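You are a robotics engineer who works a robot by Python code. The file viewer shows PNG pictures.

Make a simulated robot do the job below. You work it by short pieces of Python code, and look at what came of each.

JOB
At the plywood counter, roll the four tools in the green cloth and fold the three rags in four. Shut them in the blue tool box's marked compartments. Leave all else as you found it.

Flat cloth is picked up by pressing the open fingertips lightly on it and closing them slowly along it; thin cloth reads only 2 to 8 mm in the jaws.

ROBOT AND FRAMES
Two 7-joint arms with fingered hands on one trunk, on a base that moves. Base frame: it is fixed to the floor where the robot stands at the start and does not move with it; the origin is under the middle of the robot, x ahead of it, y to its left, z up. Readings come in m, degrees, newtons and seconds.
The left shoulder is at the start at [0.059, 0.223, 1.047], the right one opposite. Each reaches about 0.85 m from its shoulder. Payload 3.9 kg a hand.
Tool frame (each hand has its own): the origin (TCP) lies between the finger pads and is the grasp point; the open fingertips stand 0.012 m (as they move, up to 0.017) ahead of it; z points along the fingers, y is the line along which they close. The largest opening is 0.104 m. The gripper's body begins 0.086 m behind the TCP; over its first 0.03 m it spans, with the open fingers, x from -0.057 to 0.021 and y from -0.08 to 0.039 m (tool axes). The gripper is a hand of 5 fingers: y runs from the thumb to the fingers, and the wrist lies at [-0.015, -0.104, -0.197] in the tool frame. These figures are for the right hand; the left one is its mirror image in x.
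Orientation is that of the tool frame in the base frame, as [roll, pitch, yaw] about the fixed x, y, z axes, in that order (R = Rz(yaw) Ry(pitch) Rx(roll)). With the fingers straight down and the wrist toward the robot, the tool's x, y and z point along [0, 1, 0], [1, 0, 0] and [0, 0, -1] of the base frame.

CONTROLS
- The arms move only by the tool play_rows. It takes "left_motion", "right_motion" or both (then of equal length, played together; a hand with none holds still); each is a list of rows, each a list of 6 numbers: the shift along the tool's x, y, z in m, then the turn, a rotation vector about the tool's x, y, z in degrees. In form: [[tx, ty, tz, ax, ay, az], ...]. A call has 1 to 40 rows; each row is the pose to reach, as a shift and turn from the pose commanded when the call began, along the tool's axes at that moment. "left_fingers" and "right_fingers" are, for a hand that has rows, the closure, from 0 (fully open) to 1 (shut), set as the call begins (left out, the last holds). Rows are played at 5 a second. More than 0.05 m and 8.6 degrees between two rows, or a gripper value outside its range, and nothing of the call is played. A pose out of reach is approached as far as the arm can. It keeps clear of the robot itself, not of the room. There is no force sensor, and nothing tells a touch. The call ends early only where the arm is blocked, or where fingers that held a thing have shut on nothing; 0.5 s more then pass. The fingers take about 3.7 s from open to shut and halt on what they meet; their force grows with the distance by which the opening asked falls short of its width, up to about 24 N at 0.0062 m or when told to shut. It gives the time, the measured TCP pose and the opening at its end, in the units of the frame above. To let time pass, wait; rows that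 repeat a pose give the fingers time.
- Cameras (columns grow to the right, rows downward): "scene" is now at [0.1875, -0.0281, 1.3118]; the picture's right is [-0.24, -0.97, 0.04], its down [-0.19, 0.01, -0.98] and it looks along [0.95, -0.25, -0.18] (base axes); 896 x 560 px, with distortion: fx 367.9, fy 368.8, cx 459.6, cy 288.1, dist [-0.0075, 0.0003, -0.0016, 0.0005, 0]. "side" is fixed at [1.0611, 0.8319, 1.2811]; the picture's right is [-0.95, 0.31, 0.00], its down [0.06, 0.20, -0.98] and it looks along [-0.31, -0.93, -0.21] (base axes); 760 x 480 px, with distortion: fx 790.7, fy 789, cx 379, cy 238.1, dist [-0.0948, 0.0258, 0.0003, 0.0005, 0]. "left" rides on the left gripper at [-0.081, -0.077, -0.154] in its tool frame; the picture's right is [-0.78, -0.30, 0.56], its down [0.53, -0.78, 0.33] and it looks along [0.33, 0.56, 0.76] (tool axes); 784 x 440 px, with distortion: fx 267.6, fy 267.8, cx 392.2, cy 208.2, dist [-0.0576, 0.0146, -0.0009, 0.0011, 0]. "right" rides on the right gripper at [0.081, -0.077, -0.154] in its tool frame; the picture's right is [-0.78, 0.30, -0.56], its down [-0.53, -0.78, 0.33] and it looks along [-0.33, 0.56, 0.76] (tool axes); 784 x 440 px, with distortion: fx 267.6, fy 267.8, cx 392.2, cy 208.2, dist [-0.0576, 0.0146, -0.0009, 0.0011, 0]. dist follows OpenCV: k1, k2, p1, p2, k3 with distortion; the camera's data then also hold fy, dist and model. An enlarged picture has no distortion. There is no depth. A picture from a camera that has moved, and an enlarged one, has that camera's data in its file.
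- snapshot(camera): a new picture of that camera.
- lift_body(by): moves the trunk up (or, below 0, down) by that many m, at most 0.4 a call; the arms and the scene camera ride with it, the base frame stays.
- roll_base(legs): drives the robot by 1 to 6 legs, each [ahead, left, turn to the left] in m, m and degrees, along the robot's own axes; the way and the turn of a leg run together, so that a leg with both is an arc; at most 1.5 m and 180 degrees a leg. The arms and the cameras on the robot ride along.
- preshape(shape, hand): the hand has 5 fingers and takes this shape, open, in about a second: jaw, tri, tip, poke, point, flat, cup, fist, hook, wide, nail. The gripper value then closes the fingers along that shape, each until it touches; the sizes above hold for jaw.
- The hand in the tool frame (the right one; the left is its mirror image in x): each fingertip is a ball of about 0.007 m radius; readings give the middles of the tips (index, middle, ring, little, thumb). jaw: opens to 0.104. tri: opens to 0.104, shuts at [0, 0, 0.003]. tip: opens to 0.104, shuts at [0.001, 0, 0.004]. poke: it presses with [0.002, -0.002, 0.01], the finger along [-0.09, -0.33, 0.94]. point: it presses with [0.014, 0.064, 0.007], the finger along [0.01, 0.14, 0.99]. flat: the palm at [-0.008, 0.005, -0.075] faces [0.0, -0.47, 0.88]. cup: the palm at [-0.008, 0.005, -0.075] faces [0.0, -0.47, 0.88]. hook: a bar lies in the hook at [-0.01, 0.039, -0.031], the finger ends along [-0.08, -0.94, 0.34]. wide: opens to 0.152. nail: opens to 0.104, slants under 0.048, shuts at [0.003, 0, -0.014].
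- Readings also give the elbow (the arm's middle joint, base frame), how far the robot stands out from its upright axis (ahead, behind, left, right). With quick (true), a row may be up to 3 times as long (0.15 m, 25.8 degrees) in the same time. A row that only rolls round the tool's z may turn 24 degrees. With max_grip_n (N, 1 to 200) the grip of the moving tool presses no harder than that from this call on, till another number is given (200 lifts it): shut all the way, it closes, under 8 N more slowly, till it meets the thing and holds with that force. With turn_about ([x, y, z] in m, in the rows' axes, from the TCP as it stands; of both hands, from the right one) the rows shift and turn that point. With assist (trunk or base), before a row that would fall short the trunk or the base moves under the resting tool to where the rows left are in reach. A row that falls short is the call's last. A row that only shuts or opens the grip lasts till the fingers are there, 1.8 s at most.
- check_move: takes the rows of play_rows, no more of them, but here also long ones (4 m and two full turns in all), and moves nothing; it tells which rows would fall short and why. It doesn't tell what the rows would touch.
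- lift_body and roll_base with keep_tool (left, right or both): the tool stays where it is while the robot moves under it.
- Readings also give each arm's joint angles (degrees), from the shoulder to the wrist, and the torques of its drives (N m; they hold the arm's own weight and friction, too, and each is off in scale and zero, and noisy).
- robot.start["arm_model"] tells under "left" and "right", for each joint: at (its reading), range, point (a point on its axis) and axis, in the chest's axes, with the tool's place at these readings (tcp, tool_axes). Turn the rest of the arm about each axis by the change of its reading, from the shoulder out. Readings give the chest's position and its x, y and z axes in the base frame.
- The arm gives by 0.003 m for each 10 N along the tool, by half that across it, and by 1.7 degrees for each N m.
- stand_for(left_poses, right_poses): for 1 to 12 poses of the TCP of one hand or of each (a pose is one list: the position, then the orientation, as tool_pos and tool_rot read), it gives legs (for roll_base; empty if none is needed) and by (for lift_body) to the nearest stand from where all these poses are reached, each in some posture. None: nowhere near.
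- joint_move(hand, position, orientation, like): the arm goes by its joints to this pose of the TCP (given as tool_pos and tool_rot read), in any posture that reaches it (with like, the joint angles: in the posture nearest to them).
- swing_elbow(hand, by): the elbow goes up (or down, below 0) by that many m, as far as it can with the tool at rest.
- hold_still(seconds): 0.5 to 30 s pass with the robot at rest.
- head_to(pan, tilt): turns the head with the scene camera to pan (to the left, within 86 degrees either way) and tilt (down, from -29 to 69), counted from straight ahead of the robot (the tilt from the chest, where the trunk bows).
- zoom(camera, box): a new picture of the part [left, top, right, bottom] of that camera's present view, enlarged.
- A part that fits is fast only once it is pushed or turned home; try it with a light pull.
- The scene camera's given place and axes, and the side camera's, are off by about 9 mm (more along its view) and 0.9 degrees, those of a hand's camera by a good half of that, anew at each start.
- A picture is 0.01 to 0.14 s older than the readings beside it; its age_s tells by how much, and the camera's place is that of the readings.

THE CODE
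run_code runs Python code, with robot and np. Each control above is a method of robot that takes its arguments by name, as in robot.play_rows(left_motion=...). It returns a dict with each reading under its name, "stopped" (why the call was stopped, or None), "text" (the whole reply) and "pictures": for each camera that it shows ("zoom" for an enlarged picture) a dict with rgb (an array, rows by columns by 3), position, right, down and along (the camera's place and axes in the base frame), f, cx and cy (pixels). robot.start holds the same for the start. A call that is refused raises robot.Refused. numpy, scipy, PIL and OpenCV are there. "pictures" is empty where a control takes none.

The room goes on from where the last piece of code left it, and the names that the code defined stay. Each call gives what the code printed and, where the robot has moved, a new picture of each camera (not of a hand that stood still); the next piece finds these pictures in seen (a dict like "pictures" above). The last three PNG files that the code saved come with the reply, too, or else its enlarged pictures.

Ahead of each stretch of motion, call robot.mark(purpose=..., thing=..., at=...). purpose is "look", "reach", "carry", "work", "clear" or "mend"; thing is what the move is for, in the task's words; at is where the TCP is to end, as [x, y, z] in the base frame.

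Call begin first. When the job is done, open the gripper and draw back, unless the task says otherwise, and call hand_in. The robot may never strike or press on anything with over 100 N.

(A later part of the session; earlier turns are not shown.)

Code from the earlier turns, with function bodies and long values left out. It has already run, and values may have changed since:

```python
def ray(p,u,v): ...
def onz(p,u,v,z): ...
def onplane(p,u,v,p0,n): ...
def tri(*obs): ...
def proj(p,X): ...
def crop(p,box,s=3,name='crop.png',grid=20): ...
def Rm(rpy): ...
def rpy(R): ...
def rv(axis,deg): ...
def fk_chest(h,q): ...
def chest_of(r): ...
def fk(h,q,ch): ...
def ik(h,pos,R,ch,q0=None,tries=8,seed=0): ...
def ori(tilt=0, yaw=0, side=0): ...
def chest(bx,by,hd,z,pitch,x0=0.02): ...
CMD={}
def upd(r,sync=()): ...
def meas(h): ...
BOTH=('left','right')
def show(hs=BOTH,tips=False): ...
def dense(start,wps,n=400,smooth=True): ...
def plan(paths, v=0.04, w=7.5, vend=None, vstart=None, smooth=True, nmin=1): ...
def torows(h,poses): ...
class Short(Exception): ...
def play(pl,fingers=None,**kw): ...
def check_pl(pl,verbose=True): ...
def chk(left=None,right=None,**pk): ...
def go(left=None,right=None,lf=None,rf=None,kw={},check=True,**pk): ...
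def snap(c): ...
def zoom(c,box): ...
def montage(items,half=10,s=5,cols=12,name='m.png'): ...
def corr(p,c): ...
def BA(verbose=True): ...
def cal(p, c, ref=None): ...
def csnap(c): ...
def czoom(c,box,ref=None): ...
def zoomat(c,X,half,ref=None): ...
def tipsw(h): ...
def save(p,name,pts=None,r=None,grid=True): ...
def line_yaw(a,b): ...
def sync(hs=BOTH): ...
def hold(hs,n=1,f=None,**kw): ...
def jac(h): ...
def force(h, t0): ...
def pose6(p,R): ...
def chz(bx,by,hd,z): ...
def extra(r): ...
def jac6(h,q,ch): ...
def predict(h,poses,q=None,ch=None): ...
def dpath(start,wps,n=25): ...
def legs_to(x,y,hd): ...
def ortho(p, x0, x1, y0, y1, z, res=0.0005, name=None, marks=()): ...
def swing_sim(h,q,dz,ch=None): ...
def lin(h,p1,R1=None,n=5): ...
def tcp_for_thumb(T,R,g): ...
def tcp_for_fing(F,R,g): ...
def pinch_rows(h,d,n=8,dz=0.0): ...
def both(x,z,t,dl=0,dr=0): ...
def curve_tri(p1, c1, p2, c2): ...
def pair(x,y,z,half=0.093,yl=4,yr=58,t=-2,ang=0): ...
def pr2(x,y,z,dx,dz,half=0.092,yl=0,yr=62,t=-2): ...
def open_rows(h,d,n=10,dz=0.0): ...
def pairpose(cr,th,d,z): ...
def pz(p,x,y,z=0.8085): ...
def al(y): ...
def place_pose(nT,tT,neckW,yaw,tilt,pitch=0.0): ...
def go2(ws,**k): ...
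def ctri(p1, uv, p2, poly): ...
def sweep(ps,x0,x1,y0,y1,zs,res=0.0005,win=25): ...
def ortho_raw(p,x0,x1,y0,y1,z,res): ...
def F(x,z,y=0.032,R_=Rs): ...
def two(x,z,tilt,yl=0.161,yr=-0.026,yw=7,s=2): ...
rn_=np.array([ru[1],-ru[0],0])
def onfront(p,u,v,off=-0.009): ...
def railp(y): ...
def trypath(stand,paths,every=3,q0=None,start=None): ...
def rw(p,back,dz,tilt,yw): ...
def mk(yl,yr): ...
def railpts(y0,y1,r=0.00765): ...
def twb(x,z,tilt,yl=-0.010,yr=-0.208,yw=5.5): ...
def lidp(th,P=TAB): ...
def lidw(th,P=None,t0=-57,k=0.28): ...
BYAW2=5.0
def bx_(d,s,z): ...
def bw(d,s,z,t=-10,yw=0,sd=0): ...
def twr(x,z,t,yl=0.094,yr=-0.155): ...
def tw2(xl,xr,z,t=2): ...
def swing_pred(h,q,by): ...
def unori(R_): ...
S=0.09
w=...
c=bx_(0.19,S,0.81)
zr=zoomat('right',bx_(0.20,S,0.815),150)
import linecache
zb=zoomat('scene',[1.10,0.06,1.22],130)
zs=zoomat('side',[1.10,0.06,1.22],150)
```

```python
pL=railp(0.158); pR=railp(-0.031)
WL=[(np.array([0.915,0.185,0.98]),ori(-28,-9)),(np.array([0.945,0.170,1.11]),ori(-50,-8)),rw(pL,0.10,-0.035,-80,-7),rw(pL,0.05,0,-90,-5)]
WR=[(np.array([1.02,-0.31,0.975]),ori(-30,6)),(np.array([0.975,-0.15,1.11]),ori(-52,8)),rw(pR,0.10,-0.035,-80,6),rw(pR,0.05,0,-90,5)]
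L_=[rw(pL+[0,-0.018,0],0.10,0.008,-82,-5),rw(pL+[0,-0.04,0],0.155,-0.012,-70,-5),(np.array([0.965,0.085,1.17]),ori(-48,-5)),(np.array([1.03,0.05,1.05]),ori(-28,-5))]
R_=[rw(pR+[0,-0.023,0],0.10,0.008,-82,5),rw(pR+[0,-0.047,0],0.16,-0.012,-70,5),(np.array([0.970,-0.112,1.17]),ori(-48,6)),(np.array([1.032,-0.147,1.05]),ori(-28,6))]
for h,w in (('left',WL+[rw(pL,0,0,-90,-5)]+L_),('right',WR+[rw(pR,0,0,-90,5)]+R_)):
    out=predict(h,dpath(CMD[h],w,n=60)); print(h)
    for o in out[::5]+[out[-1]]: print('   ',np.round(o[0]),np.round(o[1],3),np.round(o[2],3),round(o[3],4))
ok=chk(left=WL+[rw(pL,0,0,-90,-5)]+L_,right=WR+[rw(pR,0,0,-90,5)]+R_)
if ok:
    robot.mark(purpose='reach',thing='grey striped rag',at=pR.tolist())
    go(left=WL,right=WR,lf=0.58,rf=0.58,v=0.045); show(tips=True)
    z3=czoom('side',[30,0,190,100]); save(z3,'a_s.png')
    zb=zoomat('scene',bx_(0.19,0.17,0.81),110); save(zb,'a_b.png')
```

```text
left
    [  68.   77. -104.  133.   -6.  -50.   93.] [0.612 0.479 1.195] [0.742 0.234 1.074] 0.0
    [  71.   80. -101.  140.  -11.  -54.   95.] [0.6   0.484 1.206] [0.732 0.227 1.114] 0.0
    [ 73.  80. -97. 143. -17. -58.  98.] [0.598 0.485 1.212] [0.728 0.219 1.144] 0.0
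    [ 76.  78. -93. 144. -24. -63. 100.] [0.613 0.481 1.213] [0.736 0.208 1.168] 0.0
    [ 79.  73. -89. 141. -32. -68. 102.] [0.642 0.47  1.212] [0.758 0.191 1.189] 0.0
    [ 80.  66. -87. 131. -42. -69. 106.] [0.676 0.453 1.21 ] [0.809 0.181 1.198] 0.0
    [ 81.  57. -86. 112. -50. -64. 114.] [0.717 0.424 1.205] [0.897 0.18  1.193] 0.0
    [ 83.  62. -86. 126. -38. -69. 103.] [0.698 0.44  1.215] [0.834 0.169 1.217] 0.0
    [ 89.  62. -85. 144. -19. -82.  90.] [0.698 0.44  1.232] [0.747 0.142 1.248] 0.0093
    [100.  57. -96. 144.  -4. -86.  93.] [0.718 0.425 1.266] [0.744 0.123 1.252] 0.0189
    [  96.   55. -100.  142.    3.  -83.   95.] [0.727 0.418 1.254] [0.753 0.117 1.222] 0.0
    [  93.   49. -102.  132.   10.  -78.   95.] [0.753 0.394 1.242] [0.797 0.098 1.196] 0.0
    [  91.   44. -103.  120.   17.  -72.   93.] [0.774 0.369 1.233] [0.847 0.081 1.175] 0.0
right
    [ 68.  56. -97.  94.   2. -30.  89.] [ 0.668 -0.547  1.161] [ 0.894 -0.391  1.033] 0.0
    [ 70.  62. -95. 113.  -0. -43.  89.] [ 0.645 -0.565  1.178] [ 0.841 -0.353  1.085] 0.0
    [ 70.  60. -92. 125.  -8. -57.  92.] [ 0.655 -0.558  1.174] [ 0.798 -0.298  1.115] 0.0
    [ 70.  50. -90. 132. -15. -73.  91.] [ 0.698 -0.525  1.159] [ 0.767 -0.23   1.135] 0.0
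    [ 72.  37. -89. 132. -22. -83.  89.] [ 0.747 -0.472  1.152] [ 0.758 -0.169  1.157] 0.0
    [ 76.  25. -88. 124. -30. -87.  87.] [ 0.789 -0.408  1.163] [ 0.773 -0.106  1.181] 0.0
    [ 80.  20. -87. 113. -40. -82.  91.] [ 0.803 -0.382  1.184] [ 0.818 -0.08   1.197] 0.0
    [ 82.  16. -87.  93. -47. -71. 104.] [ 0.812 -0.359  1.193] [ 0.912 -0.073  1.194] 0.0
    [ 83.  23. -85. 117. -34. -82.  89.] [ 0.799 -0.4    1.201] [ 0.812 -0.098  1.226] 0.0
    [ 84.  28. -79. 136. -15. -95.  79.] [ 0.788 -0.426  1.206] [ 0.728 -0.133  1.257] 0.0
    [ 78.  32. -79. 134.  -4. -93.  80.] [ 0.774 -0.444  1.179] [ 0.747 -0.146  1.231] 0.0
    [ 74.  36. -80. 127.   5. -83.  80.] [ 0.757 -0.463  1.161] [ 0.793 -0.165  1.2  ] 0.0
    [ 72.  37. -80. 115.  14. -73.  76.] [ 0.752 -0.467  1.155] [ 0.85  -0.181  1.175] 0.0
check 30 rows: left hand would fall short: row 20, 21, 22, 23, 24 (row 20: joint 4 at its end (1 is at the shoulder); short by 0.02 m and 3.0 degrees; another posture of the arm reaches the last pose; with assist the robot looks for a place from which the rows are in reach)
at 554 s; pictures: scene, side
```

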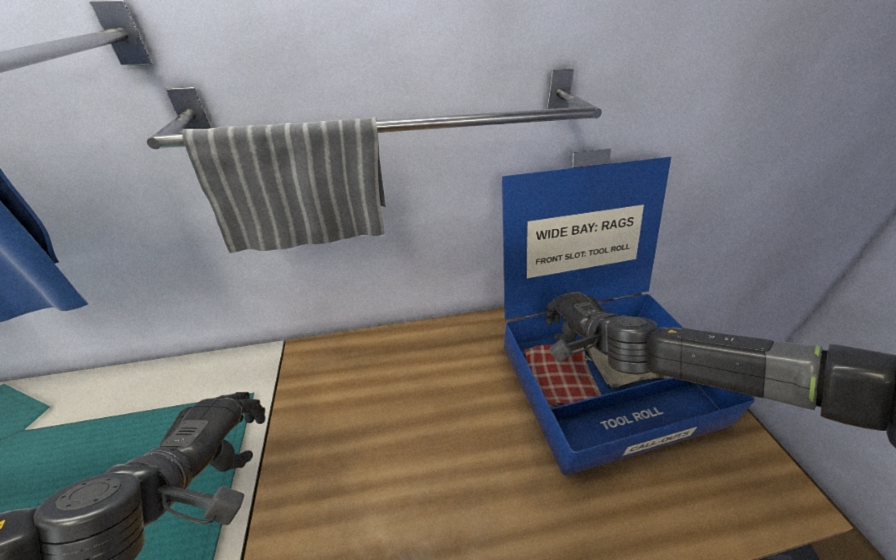

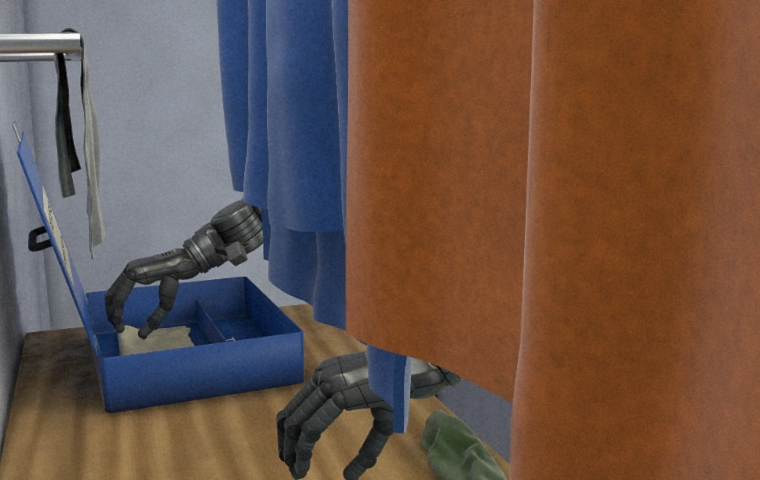

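```python
WL=[(np.array([0.94,0.185,0.98]),ori(-28,-9)),(np.array([0.98,0.170,1.11]),ori(-50,-8)),rw(pL,0.085,-0.045,-80,-7),rw(pL,0.05,0,-90,-5)]
WR=[(np.array([1.02,-0.31,0.975]),ori(-30,6)),(np.array([0.99,-0.15,1.11]),ori(-52,8)),rw(pR,0.085,-0.045,-80,6),rw(pR,0.05,0,-90,5)]
L_=[rw(pL+[0,-0.015,0],0.09,0.005,-84,-5),rw(pL+[0,-0.038,0],0.122,-0.035,-73,-5),(np.array([0.985,0.09,1.17]),ori(-52,-5)),(np.array([1.03,0.05,1.05]),ori(-28,-5))]
R_=[rw(pR+[0,-0.020,0],0.09,0.005,-84,5),rw(pR+[0,-0.045,0],0.127,-0.035,-73,5),(np.array([0.989,-0.107,1.17]),ori(-52,6)),(np.array([1.032,-0.147,1.05]),ori(-28,6))]
ok=chk(left=WL+[rw(pL,0,0,-90,-5)]+L_,right=WR+[rw(pR,0,0,-90,5)]+R_)
if ok:
    robot.mark(purpose='reach',thing='grey striped rag',at=pR.tolist())
    go(left=WL,right=WR,lf=0.58,rf=0.58,v=0.045); show(tips=True)
    z3=czoom('side',[30,0,190,100]); save(z3,'a_s.png')
    zb=zoomat('scene',bx_(0.19,0.17,0.81),110); save(zb,'a_b.png')
```

```text
check 28 rows: every row is in reach
t=557.9 stopped=None base=[0.4928, -0.0588, -2.1] chest=[0.4679, -0.0537, 1.2371]
 left pos=[1.048, 0.1567, 1.2966] rot=[90.1, 0.1, 87.7] gap=0.0425 err=[ 1.6  1.1 -1.1] 0.2deg q=[77.8, 61.8, -83.9, 122.8, -48.8, -67.7, 109.4] elbow=[0.695, 0.438, 1.202]
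   tips=[[1.0509, 0.1503, 1.326], [1.0525, 0.1672, 1.3253], [1.05, 0.1835, 1.3266], [1.0377, 0.1992, 1.3279], [1.0509, 0.1559, 1.267]] tq=[15.86, 1.25, 6.15, -0.11, -0.72, -0.17, 0.05]
 right pos=[1.0578, -0.0322, 1.2963] rot=[90.2, 0.0, 98.1] gap=0.0425 err=[ 2.1  1.2 -1.4] 0.4deg q=[82.2, 18.0, -88.6, 103.8, -45.6, -77.8, 98.3] elbow=[0.808, -0.375, 1.192]
   tips=[[1.0612, -0.0262, 1.326], [1.063, -0.0424, 1.3244], [1.0623, -0.0604, 1.3267], [1.0516, -0.0756, 1.3275], [1.0605, -0.032, 1.2666]] tq=[22.0, 0.4, 5.66, -0.02, -0.93, 0.07, 0.07]
at 558 s; pictures: scene, right, left, side, a_s.png, a_b.png
```

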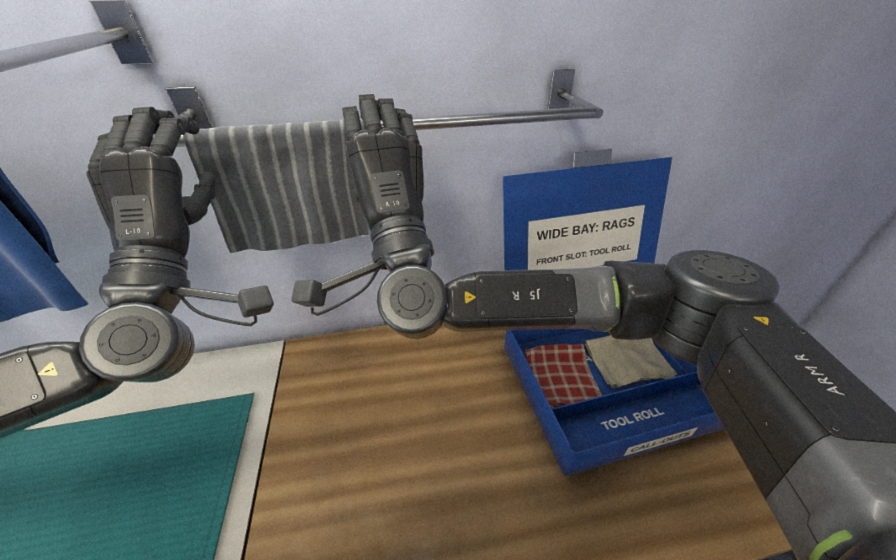

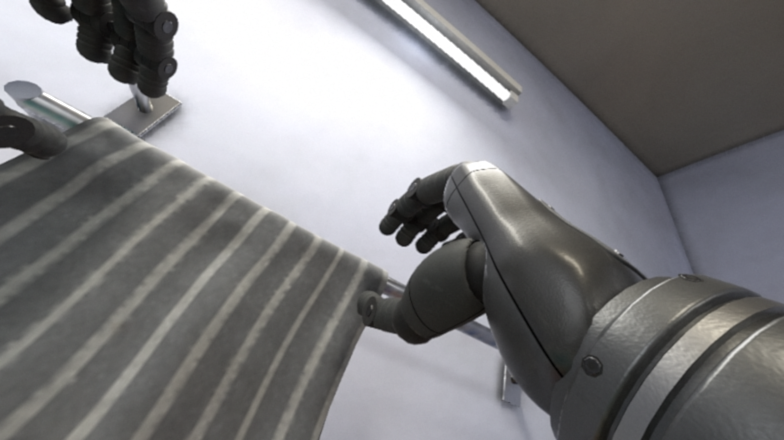

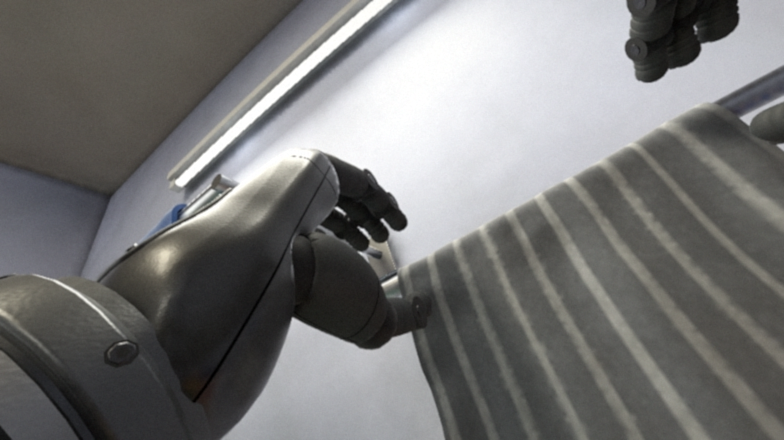

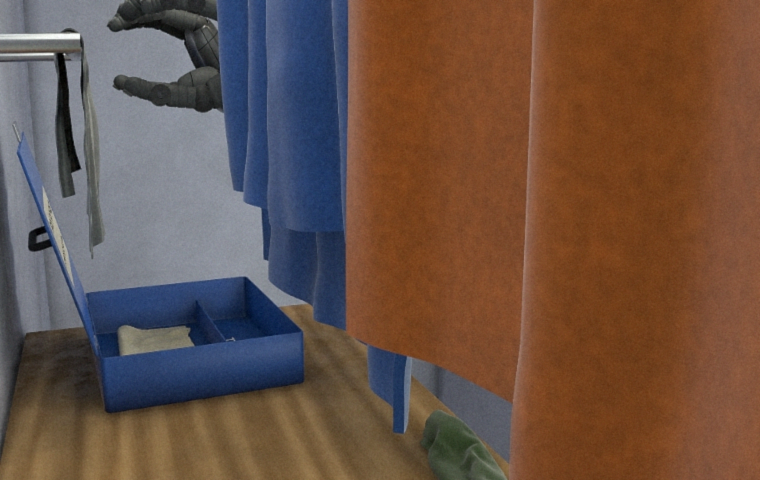

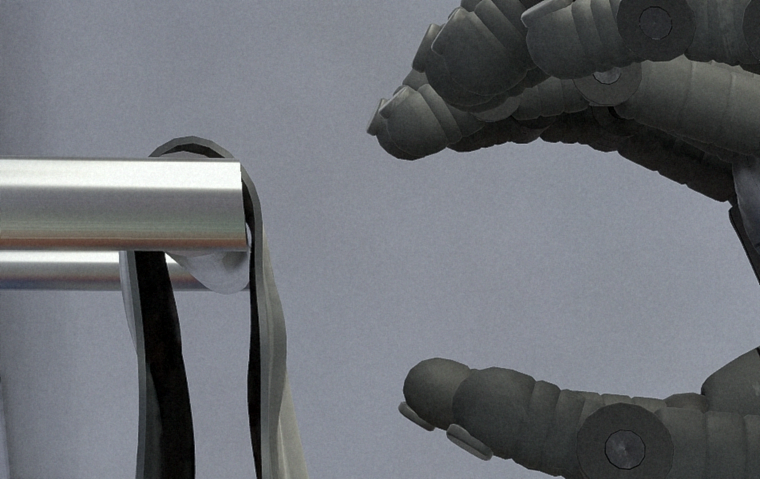

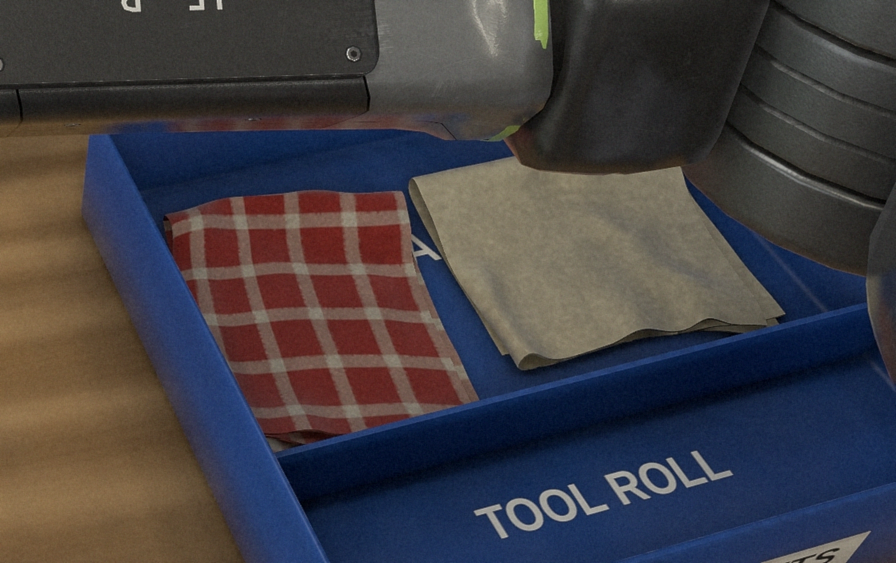

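```python
z3=czoom('side',[30,0,190,100]); save(z3,'a_s.png',pts=list(tipsw('left'))+list(tipsw('right'))+[railp(0.224),railp(-0.376)],r=0.007)
z1=zoomat('right',railp(0.2),70); save(z1,'a_r.png',pts=[railp(y) for y in (0.216,0.2,0.185)],r=0.0077)
z2=zoomat('left',railp(-0.09),70); save(z2,'a_l.png',pts=[railp(y) for y in (-0.07,-0.10,-0.14)],r=0.0077)
```

```text
at 558 s; pictures: a_s.png, a_r.png, a_l.png
```

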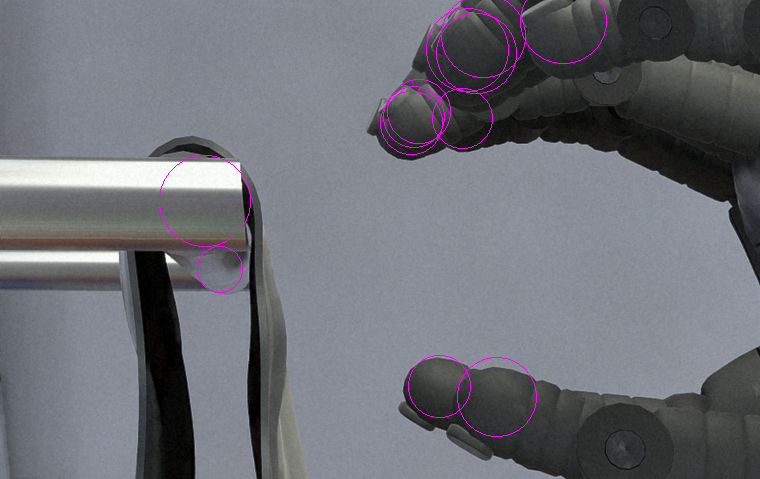

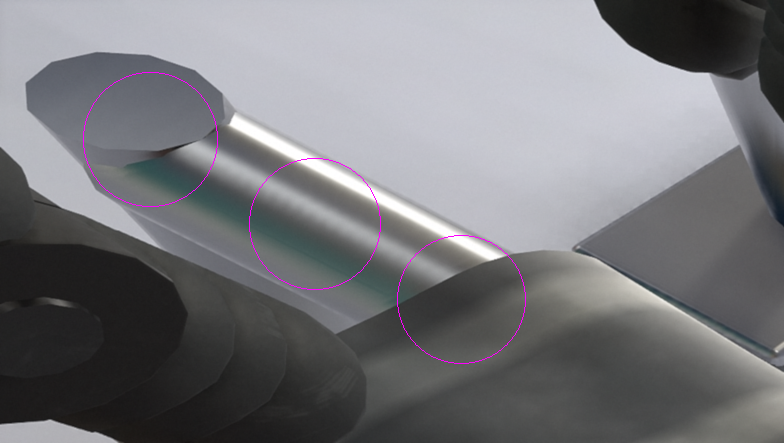

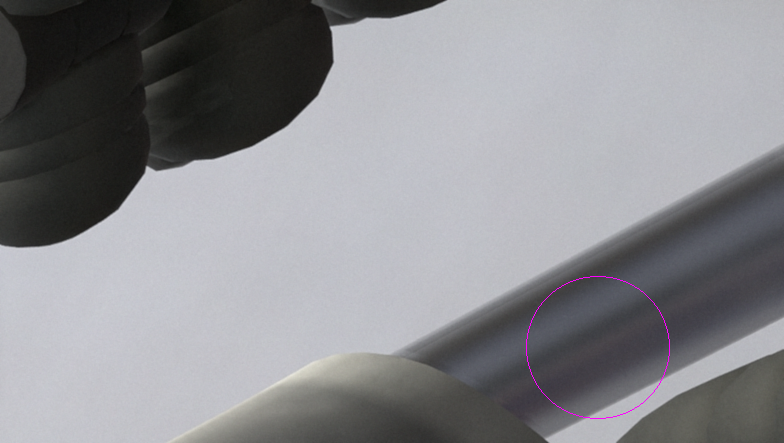

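```python
wl=rw(pL,0.0005,0.0012,-90,-5); wr=rw(pR,0.0012,0.0018,-90,5)
go(left=[wl],right=[wr],v=0.015,vend=0.005)
hold(BOTH,1,0.90,max_grip_n=9); hold(BOTH,1); show(tips=True)
z3=czoom('side',[30,0,190,100]); save(z3,'a_s0.png')
robot.mark(purpose='work',thing='grey striped rag',at=list(pR-0.04*rn_))
bk=[0.002,0.0045,0.007,0.0095,0.012,0.014,0.016,0.018,0.020,0.022,0.026,0.032,0.04]
pl={'left':[rw(pL,b+0.0005,0.0018,-90,-5) for b in bk],'right':[rw(pR,b+0.001,0.0022,-90,5) for b in bk]}
try: play(pl,{h:1.0 for h in BOTH},max_grip_n=10)
except Short as e: print(e)
show(tips=True)
z3=czoom('side',[0,0,260,280]); save(z3,'a_s.png')
```

```text
t=561.4 stopped=None base=[0.4928, -0.0588, -2.1] chest=[0.4677, -0.0539, 1.2361]
 left pos=[1.0974, 0.159, 1.2995] rot=[90.0, 0.0, 87.8] gap=0.0137 err=[1.5 1.  0.6] 0.0deg q=[79.8, 57.1, -84.2, 111.8, -49.7, -62.9, 113.8] elbow=[0.717, 0.422, 1.203]
   tips=[[1.1007, 0.1531, 1.3147], [1.1027, 0.1697, 1.3152], [1.0991, 0.1866, 1.3133], [1.0868, 0.2013, 1.31], [1.1009, 0.1587, 1.2846]] tq=[16.61, 1.88, 5.24, 0.15, -0.28, -0.03, 0.08]
 right pos=[1.1061, -0.0305, 1.3] rot=[90.0, 0.2, 98.0] gap=0.0115 err=[1.7 0.6 0.5] 0.3deg q=[83.5, 15.6, -88.3, 92.8, -46.0, -71.5, 104.3] elbow=[0.813, -0.361, 1.199]
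   tips=[[1.1094, -0.0231, 1.3142], [1.1123, -0.0405, 1.3149], [1.1108, -0.0581, 1.3117], [1.0997, -0.0754, 1.3104], [1.109, -0.0308, 1.2846]] tq=[20.77, -0.67, 4.38, -0.62, -0.12, 0.08, 0.11]
t=564.8 stopped=None base=[0.4928, -0.0588, -2.1] chest=[0.4677, -0.0537, 1.2373]
 left pos=[1.0574, 0.1572, 1.2988] rot=[90.1, 0.1, 87.8] gap=0.007 err=[ 1.5  1.2 -0.7] 0.1deg q=[78.0, 60.9, -83.4, 120.8, -48.7, -66.6, 109.9] elbow=[0.699, 0.435, 1.202]
   tips=[[1.0606, 0.1511, 1.3091], [1.0606, 0.168, 1.3061], [1.0585, 0.1852, 1.3054], [1.0473, 0.1997, 1.3054], [1.0581, 0.1568, 1.2948]] tq=[17.64, 1.8, 6.28, -0.3, -0.74, -0.14, 0.03]
 right pos=[1.0659, -0.0326, 1.298] rot=[90.2, 0.0, 98.1] gap=0.0052 err=[ 1.2  0.4 -1.9] 0.4deg q=[82.4, 17.8, -88.4, 102.2, -45.5, -76.7, 99.3] elbow=[0.809, -0.373, 1.194]
   tips=[[1.0676, -0.0258, 1.3061], [1.0703, -0.043, 1.3049], [1.0696, -0.0585, 1.3058], [1.0605, -0.0764, 1.3027], [1.0668, -0.0317, 1.2906]] tq=[22.73, -0.57, 5.49, -0.74, -0.93, 0.09, 0.13]
at 565 s; pictures: scene, right, left, side, a_s0.png, a_s.png
```

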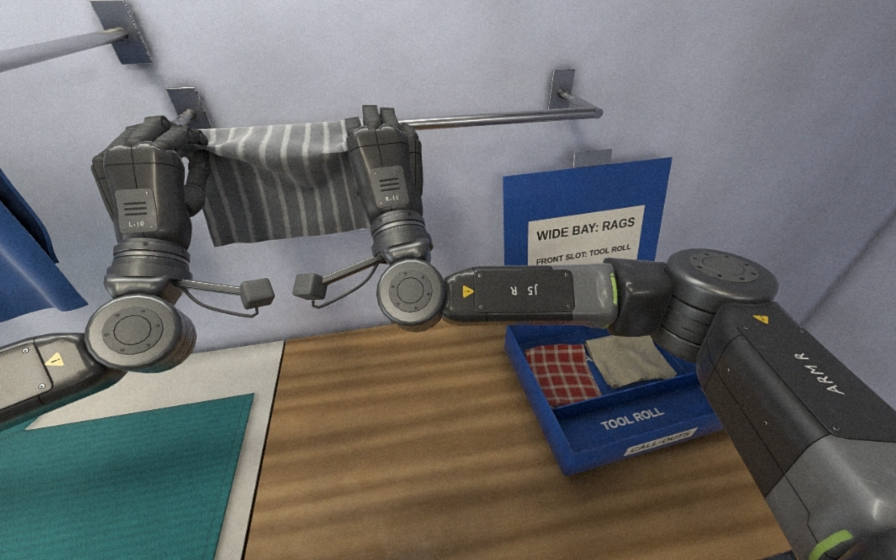

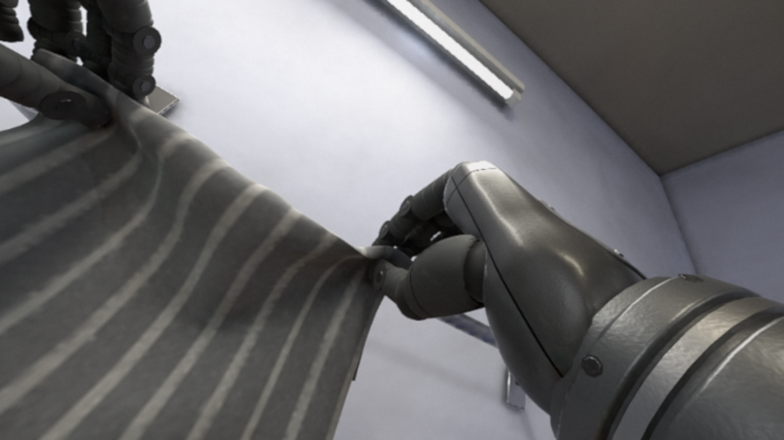

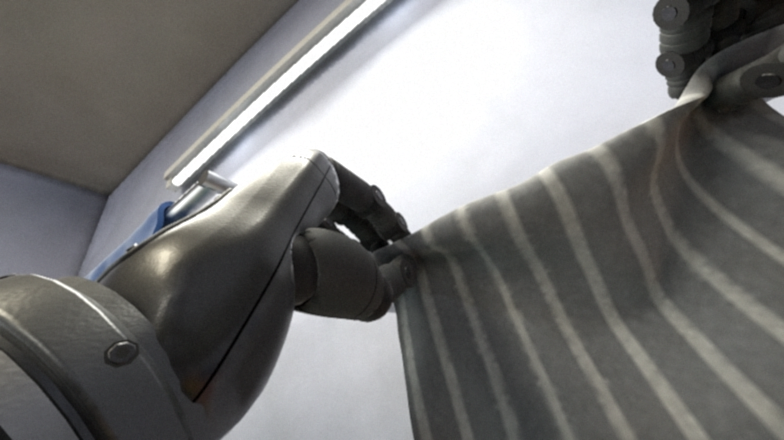

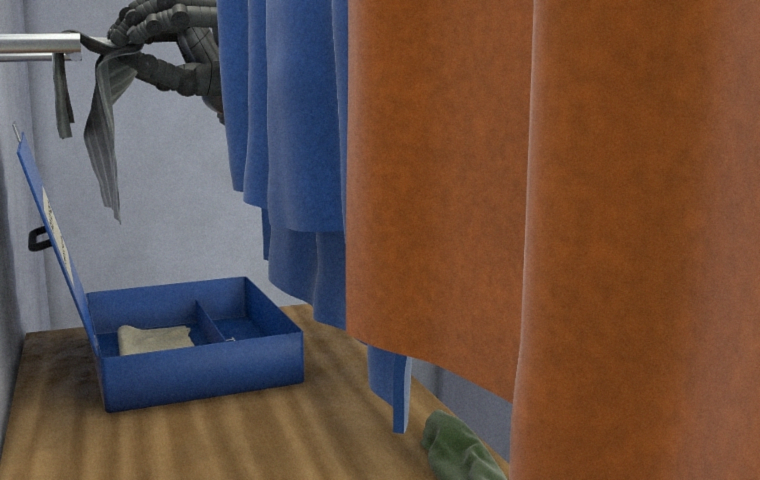

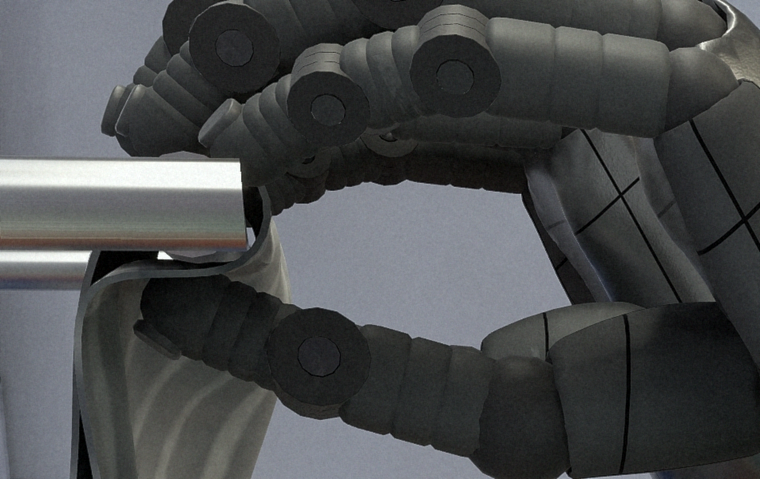

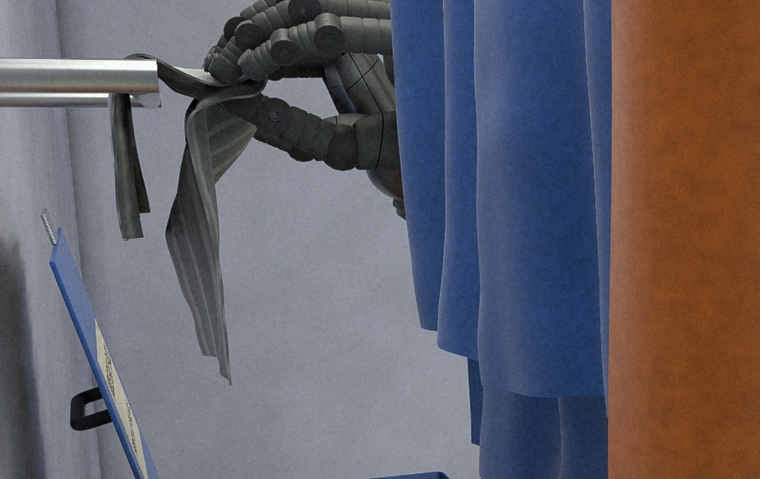

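```python
robot.mark(purpose='carry',thing='grey striped rag',at=[1.032,-0.147,1.0])
go(left=L_[:3]+[(np.array([1.035,0.048,1.02]),ori(-26,-5))],right=R_[:3]+[(np.array([1.037,-0.149,1.02]),ori(-26,6))],lf=1.0,rf=1.0,kw=dict(max_grip_n=18),v=0.03,vstart=0.01,vend=0.008)
show()
zs=zoomat('side',np.array([1.04,-0.05,0.95]),150); save(zs,'a_s.png')
zb=zoomat('scene',np.array([1.04,-0.05,0.95]),110); save(zb,'a_b.png')
```

```text
t=569.7 stopped=None base=[0.4928, -0.0588, -2.1] chest=[0.468, -0.055, 1.237]
 left pos=[1.0361, 0.0488, 1.0194] rot=[154.2, -0.1, 85.1] gap=0.0015 err=[ 1.1  0.8 -0.6] 0.2deg q=[76.6, 43.5, -89.9, 117.3, 14.0, -72.0, 84.8] elbow=[0.767, 0.367, 1.177]
 right pos=[1.0382, -0.1481, 1.0187] rot=[154.0, -0.1, 96.0] gap=0.0 err=[ 1.2  0.9 -1.3] 0.1deg q=[72.2, 36.0, -84.4, 112.4, 13.5, -70.1, 78.6] elbow=[0.753, -0.467, 1.153]
at 570 s; pictures: scene, right, left, side, a_s.png, a_b.png
```

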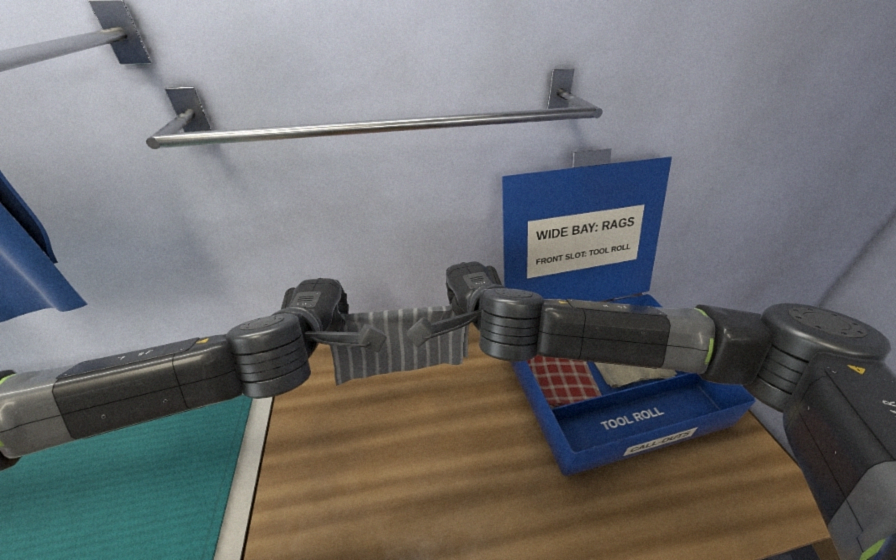

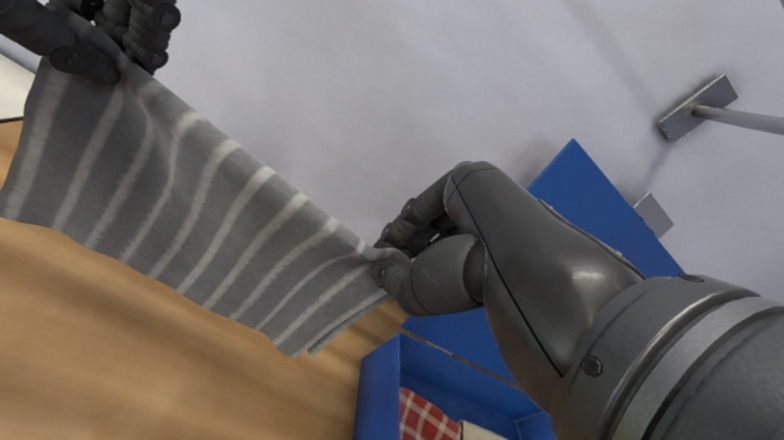

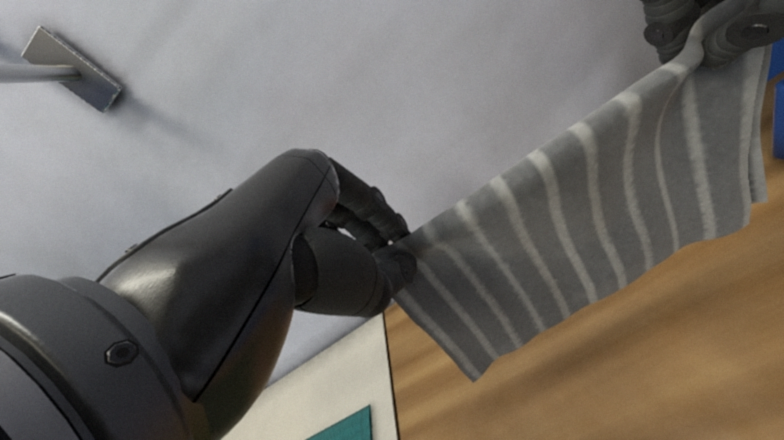

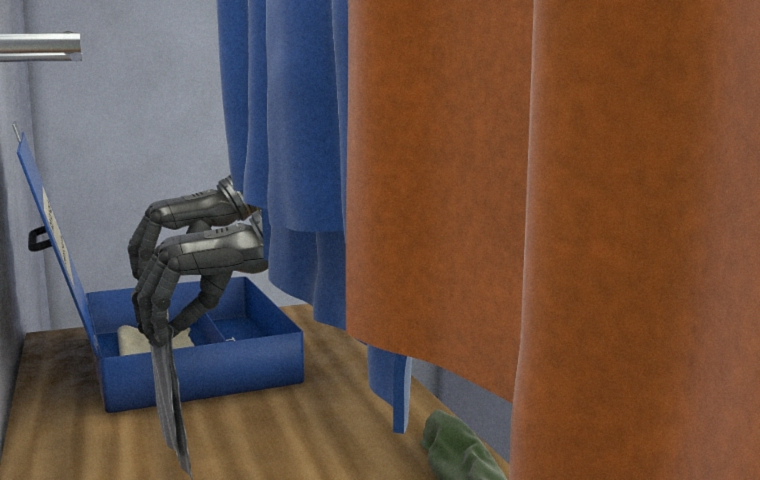

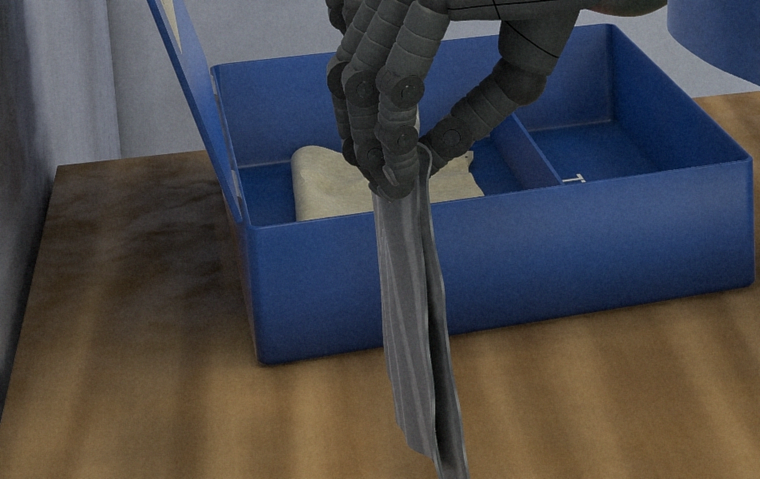

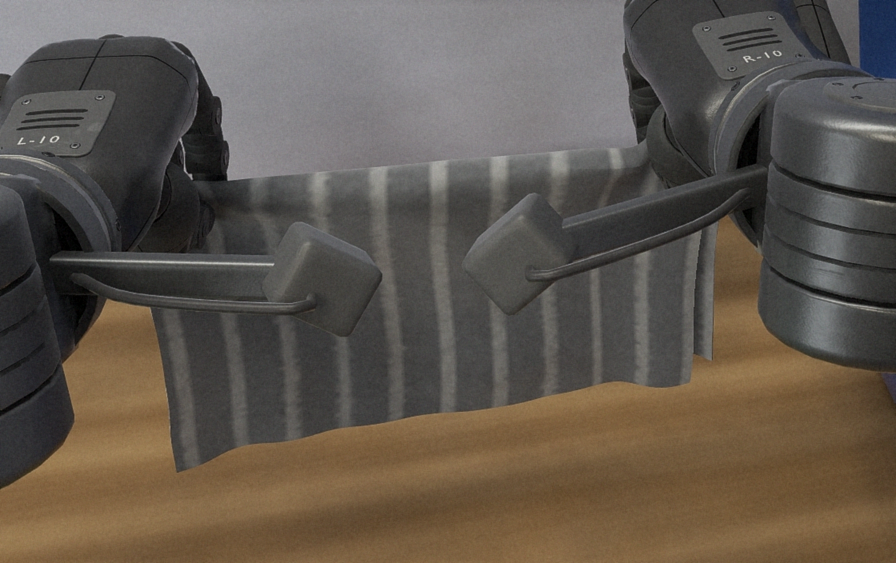

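```python
robot.mark(purpose='work',thing='grey striped rag',at=[0.85,-0.202,0.8205])
def twg(x,z,t,yl=-0.005,yr=-0.202): return (np.array([x-0.002,yl,z]),ori(t,-5.5)),(np.array([x,yr,z]),ori(t,5.5))
go2([twg(1.015,0.985,-24,0.005,-0.192),twg(0.985,0.942,-24),twg(0.943,0.890,-25),twg(0.897,0.849,-26),twg(0.864,0.828,-27),twg(0.850,0.8208,-27)],v=0.02,vstart=0.012,vend=0.006); show()
zb=zoomat('scene',[0.92,-0.10,0.81],130); ortho(zb,0.78,1.05,-0.28,0.08,0.806,0.0005,'a_o0.png')
robot.mark(purpose='clear',thing='grey striped rag',at=[0.826,-0.202,0.87])
play({h:lin(h,CMD[h][0]+0.007*CMD[h][1][:,1],n=7) for h in BOTH},{h:0.64 for h in BOTH})
ws={h:[(CMD[h][0]+[-0.018,0,0.010],CMD[h][1]),(CMD[h][0]+[-0.028,0,0.045],ori(-17,-6 if h=='left' else 6))] for h in BOTH}
go(left=ws['left'],right=ws['right'],v=0.015,vstart=0.008); show()
zb=zoomat('scene',[0.92,-0.10,0.81],130); ortho(zb,0.78,1.05,-0.28,0.08,0.806,0.0005,'a_o.png')
pl=csnap('left'); ortho(pl,0.78,1.05,-0.28,0.08,0.806,0.0005,'a_l.png')
```

```text
t=574.7 stopped=None base=[0.4928, -0.0588, -2.1] chest=[0.4661, -0.0559, 1.2366]
 left pos=[0.8482, -0.0044, 0.8203] rot=[153.2, 0.0, 84.6] gap=0.0015 err=[ 0.2  0.6 -0.5] 0.2deg q=[47.0, 31.7, -109.8, 119.3, -27.5, -91.5, 105.3] elbow=[0.726, 0.314, 1.034]
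 right pos=[0.8505, -0.2019, 0.8204] rot=[153.3, 0.2, 95.6] gap=0.0 err=[ 0.5  0.1 -0.4] 0.4deg q=[39.5, 48.1, -99.5, 122.6, -33.6, -73.0, 100.5] elbow=[0.632, -0.516, 1.054]
t=579.0 stopped=None base=[0.4928, -0.0588, -2.1] chest=[0.4665, -0.0558, 1.2364]
 left pos=[0.8273, -0.0045, 0.8687] rot=[163.0, -0.2, 83.9] gap=0.0374 err=[ 1.1  1.1 -0.3] 0.2deg q=[51.2, 33.5, -103.2, 131.5, -11.0, -96.1, 97.0] elbow=[0.738, 0.322, 1.054]
 right pos=[0.8296, -0.2017, 0.8684] rot=[163.1, 0.0, 95.9] gap=0.0377 err=[ 1.4 -0.3 -0.6] 0.1deg q=[46.3, 51.2, -96.6, 135.1, -13.5, -78.3, 90.6] elbow=[0.644, -0.529, 1.082]
at 579 s; pictures: scene, right, left, side, a_o0.png, a_o.png, a_l.png
```

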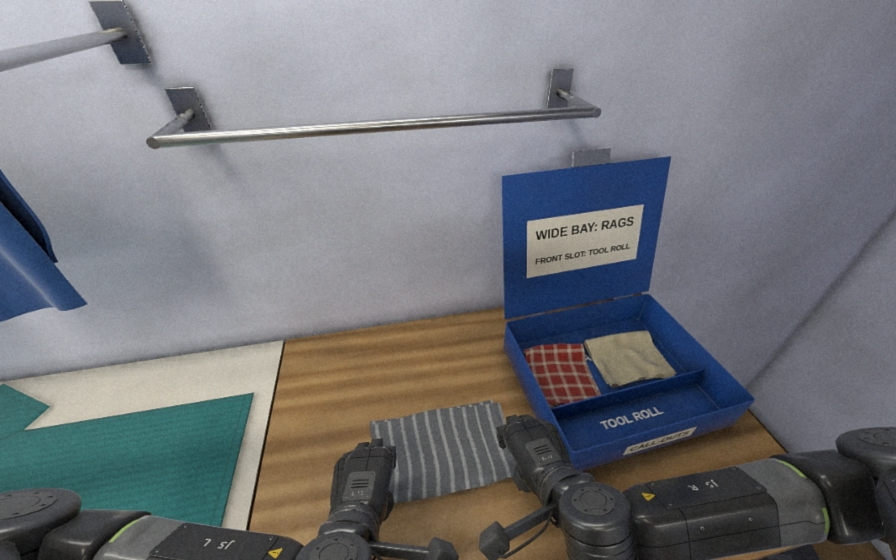

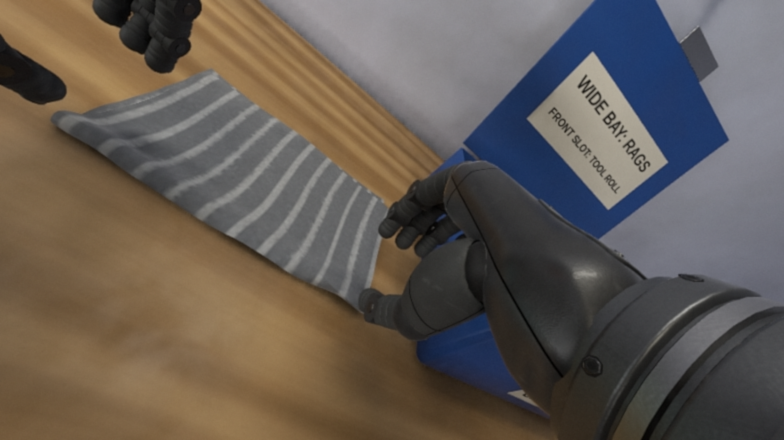

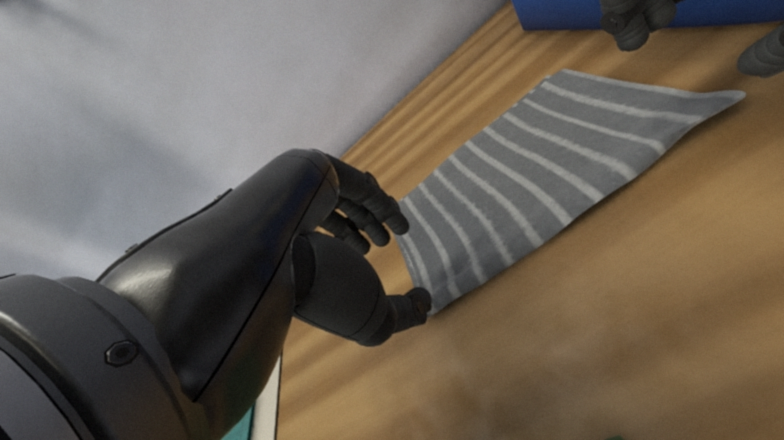

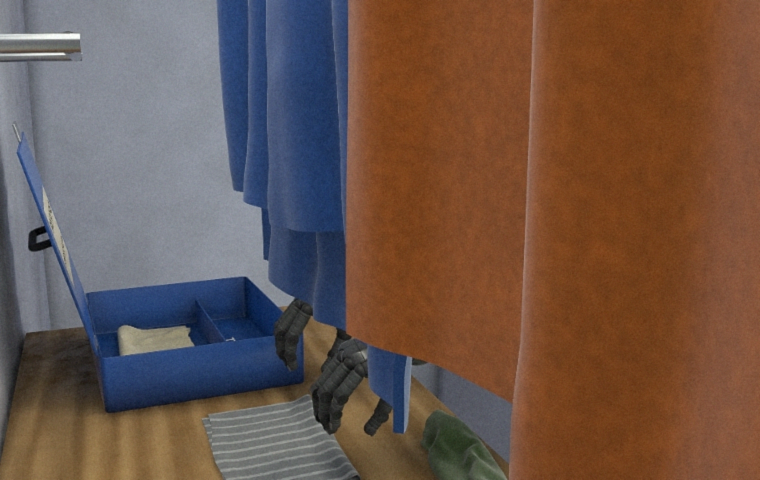

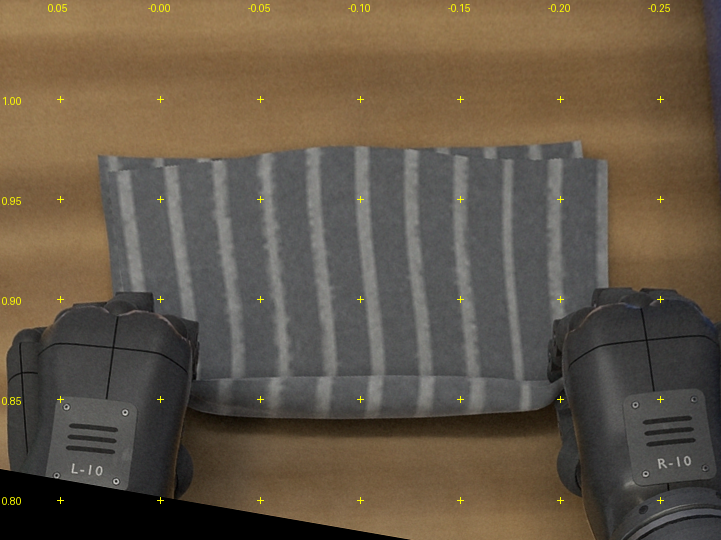

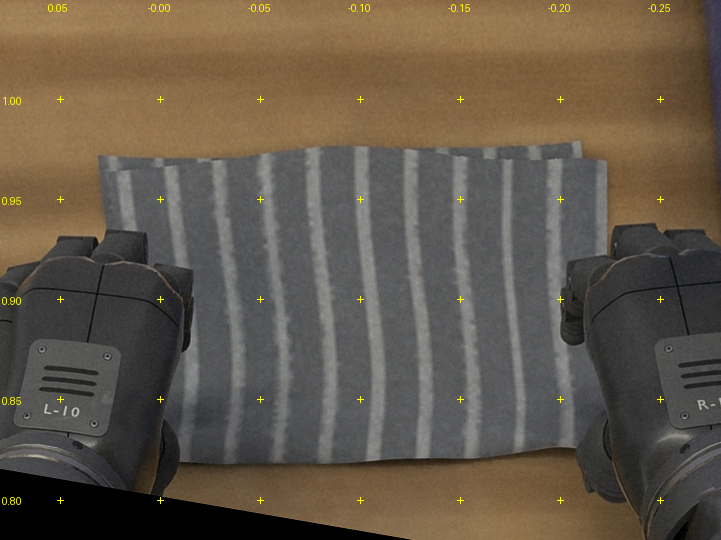

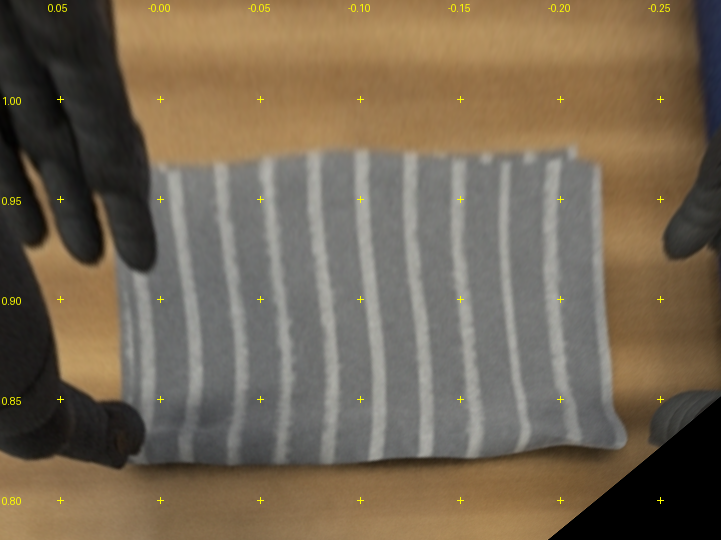

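```python
RC=np.array([0.901,-0.101,0.8108]); S=0.258
def carry(RC,S): return [(RC+[0,0,0.05],ori(-4,91)),(RC+[-0.002,-0.004,0.11],ori(-11,76)),(RC+[-0.005,-0.02,0.175],ori(-16,54)),(np.array([0.90,-0.26,1.02]),ori(-14,28)),(np.array([0.895,-0.43,1.02]),ori(-10,10)),bw(0.045,S,0.99,-6),bw(0.045,S,0.95,-5),bw(0.15,S,0.88,-3),bw(0.235,S,0.838,-8)]
for name,mid in [('a',[(np.array([0.86,-0.17,0.885]),ori(-8,40)),(RC+[-0.004,-0.01,0.045],ori(0,82))]),
                 ('b',[(np.array([0.87,-0.16,0.885]),ori(8,35)),(RC+[-0.004,-0.01,0.05],ori(10,75))]),
                 ('c',[(np.array([0.87,-0.16,0.885]),ori(0,35,-12)),(RC+[-0.004,-0.01,0.05],ori(3,78,-16))]),
                 ('d',[(np.array([0.87,-0.16,0.885]),ori(10,35,-12)),(RC+[-0.004,-0.01,0.055],ori(14,78,-16))]),
                 ('e',[(np.array([0.86,-0.17,0.885]),ori(-20,45)),(RC+[-0.004,-0.01,0.05],ori(-14,85))])]:
    w=mid+[(RC+[0,0,0.018],ori(0,93))]
    out=predict('right',dpath(CMD['right'],w,n=40)); print(name,[np.round(o[0]).astype(int).tolist() for o in out[13::13]],np.round(out[-1][1],3))
    o2=predict('right',dpath(w[-1],carry(RC,S),n=80),q=out[-1][0]); print('    carry',[np.round(o[0]).astype(int).tolist() for o in o2[19::20]],max(o[3] for o in o2), 'ok' if check_pl(plan({'right':w+carry(RC,S)}),False) else 'short')
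```

```text
a [[65, 55, -101, 129, 16, -46, 64], [90, 40, -123, 112, 57, -21, 25], [82, 27, -117, 88, 119, -31, -57]] [ 0.786 -0.424  1.185]
    carry [[120, 32, -147, 123, 158, 17, -52], [104, 69, -147, 119, 164, 25, -72], [170, 133, -147, 111, -118, 76, 168], [170, 147, -147, 102, -123, 67, 152]] 0.2196635479194406 ok
b [[70, 46, -96, 123, 39, -60, 56], [77, 35, -101, 105, 68, -48, 11], [68, 31, -96, 88, 99, -44, -50]] [ 0.759 -0.441  1.124]
    carry [[71, 51, -86, 123, 55, -37, 24], [70, 83, -79, 130, 54, -42, 40], [66, 95, -84, 108, 79, -30, 11], [61, 55, -83, 59, 91, -22, -9]] 9.906223105919312e-06 ok
c [[67, 43, -98, 126, 24, -68, 57], [76, 38, -107, 115, 39, -43, 24], [78, 29, -110, 88, 111, -35, -53]] [ 0.777 -0.432  1.165]
    carry [[87, 50, -104, 123, 50, -28, 36], [90, 83, -99, 130, 53, -40, 42], [87, 95, -103, 108, 78, -32, 10], [70, 55, -100, 59, 103, -16, -11]] 9.960125745409083e-06 ok
d [[69, 40, -96, 123, 34, -73, 54], [76, 32, -102, 111, 50, -57, 16], [69, 31, -98, 88, 101, -43, -50]] [ 0.761 -0.44   1.129]
    carry [[73, 51, -89, 123, 55, -35, 25], [73, 83, -81, 130, 54, -42, 40], [69, 95, -86, 108, 78, -30, 11], [63, 55, -86, 59, 93, -21, -9]] 9.913386430441958e-06 ok
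e [[60, 60, -102, 128, -5, -36, 74], [89, 43, -129, 108, 15, 0, 59], [99, 13, -147, 88, 6, 19, 74]] [ 0.815 -0.354  1.267]
    carry [[110, 41, -134, 123, 16, -16, 82], [133, 78, -147, 130, 49, -34, 51], [137, 100, -146, 108, 75, -40, 7], [77, 54, -114, 59, 116, -12, -17]] 1.727716676302004e-05 ok
at 579 s; pictures: scene, side
```

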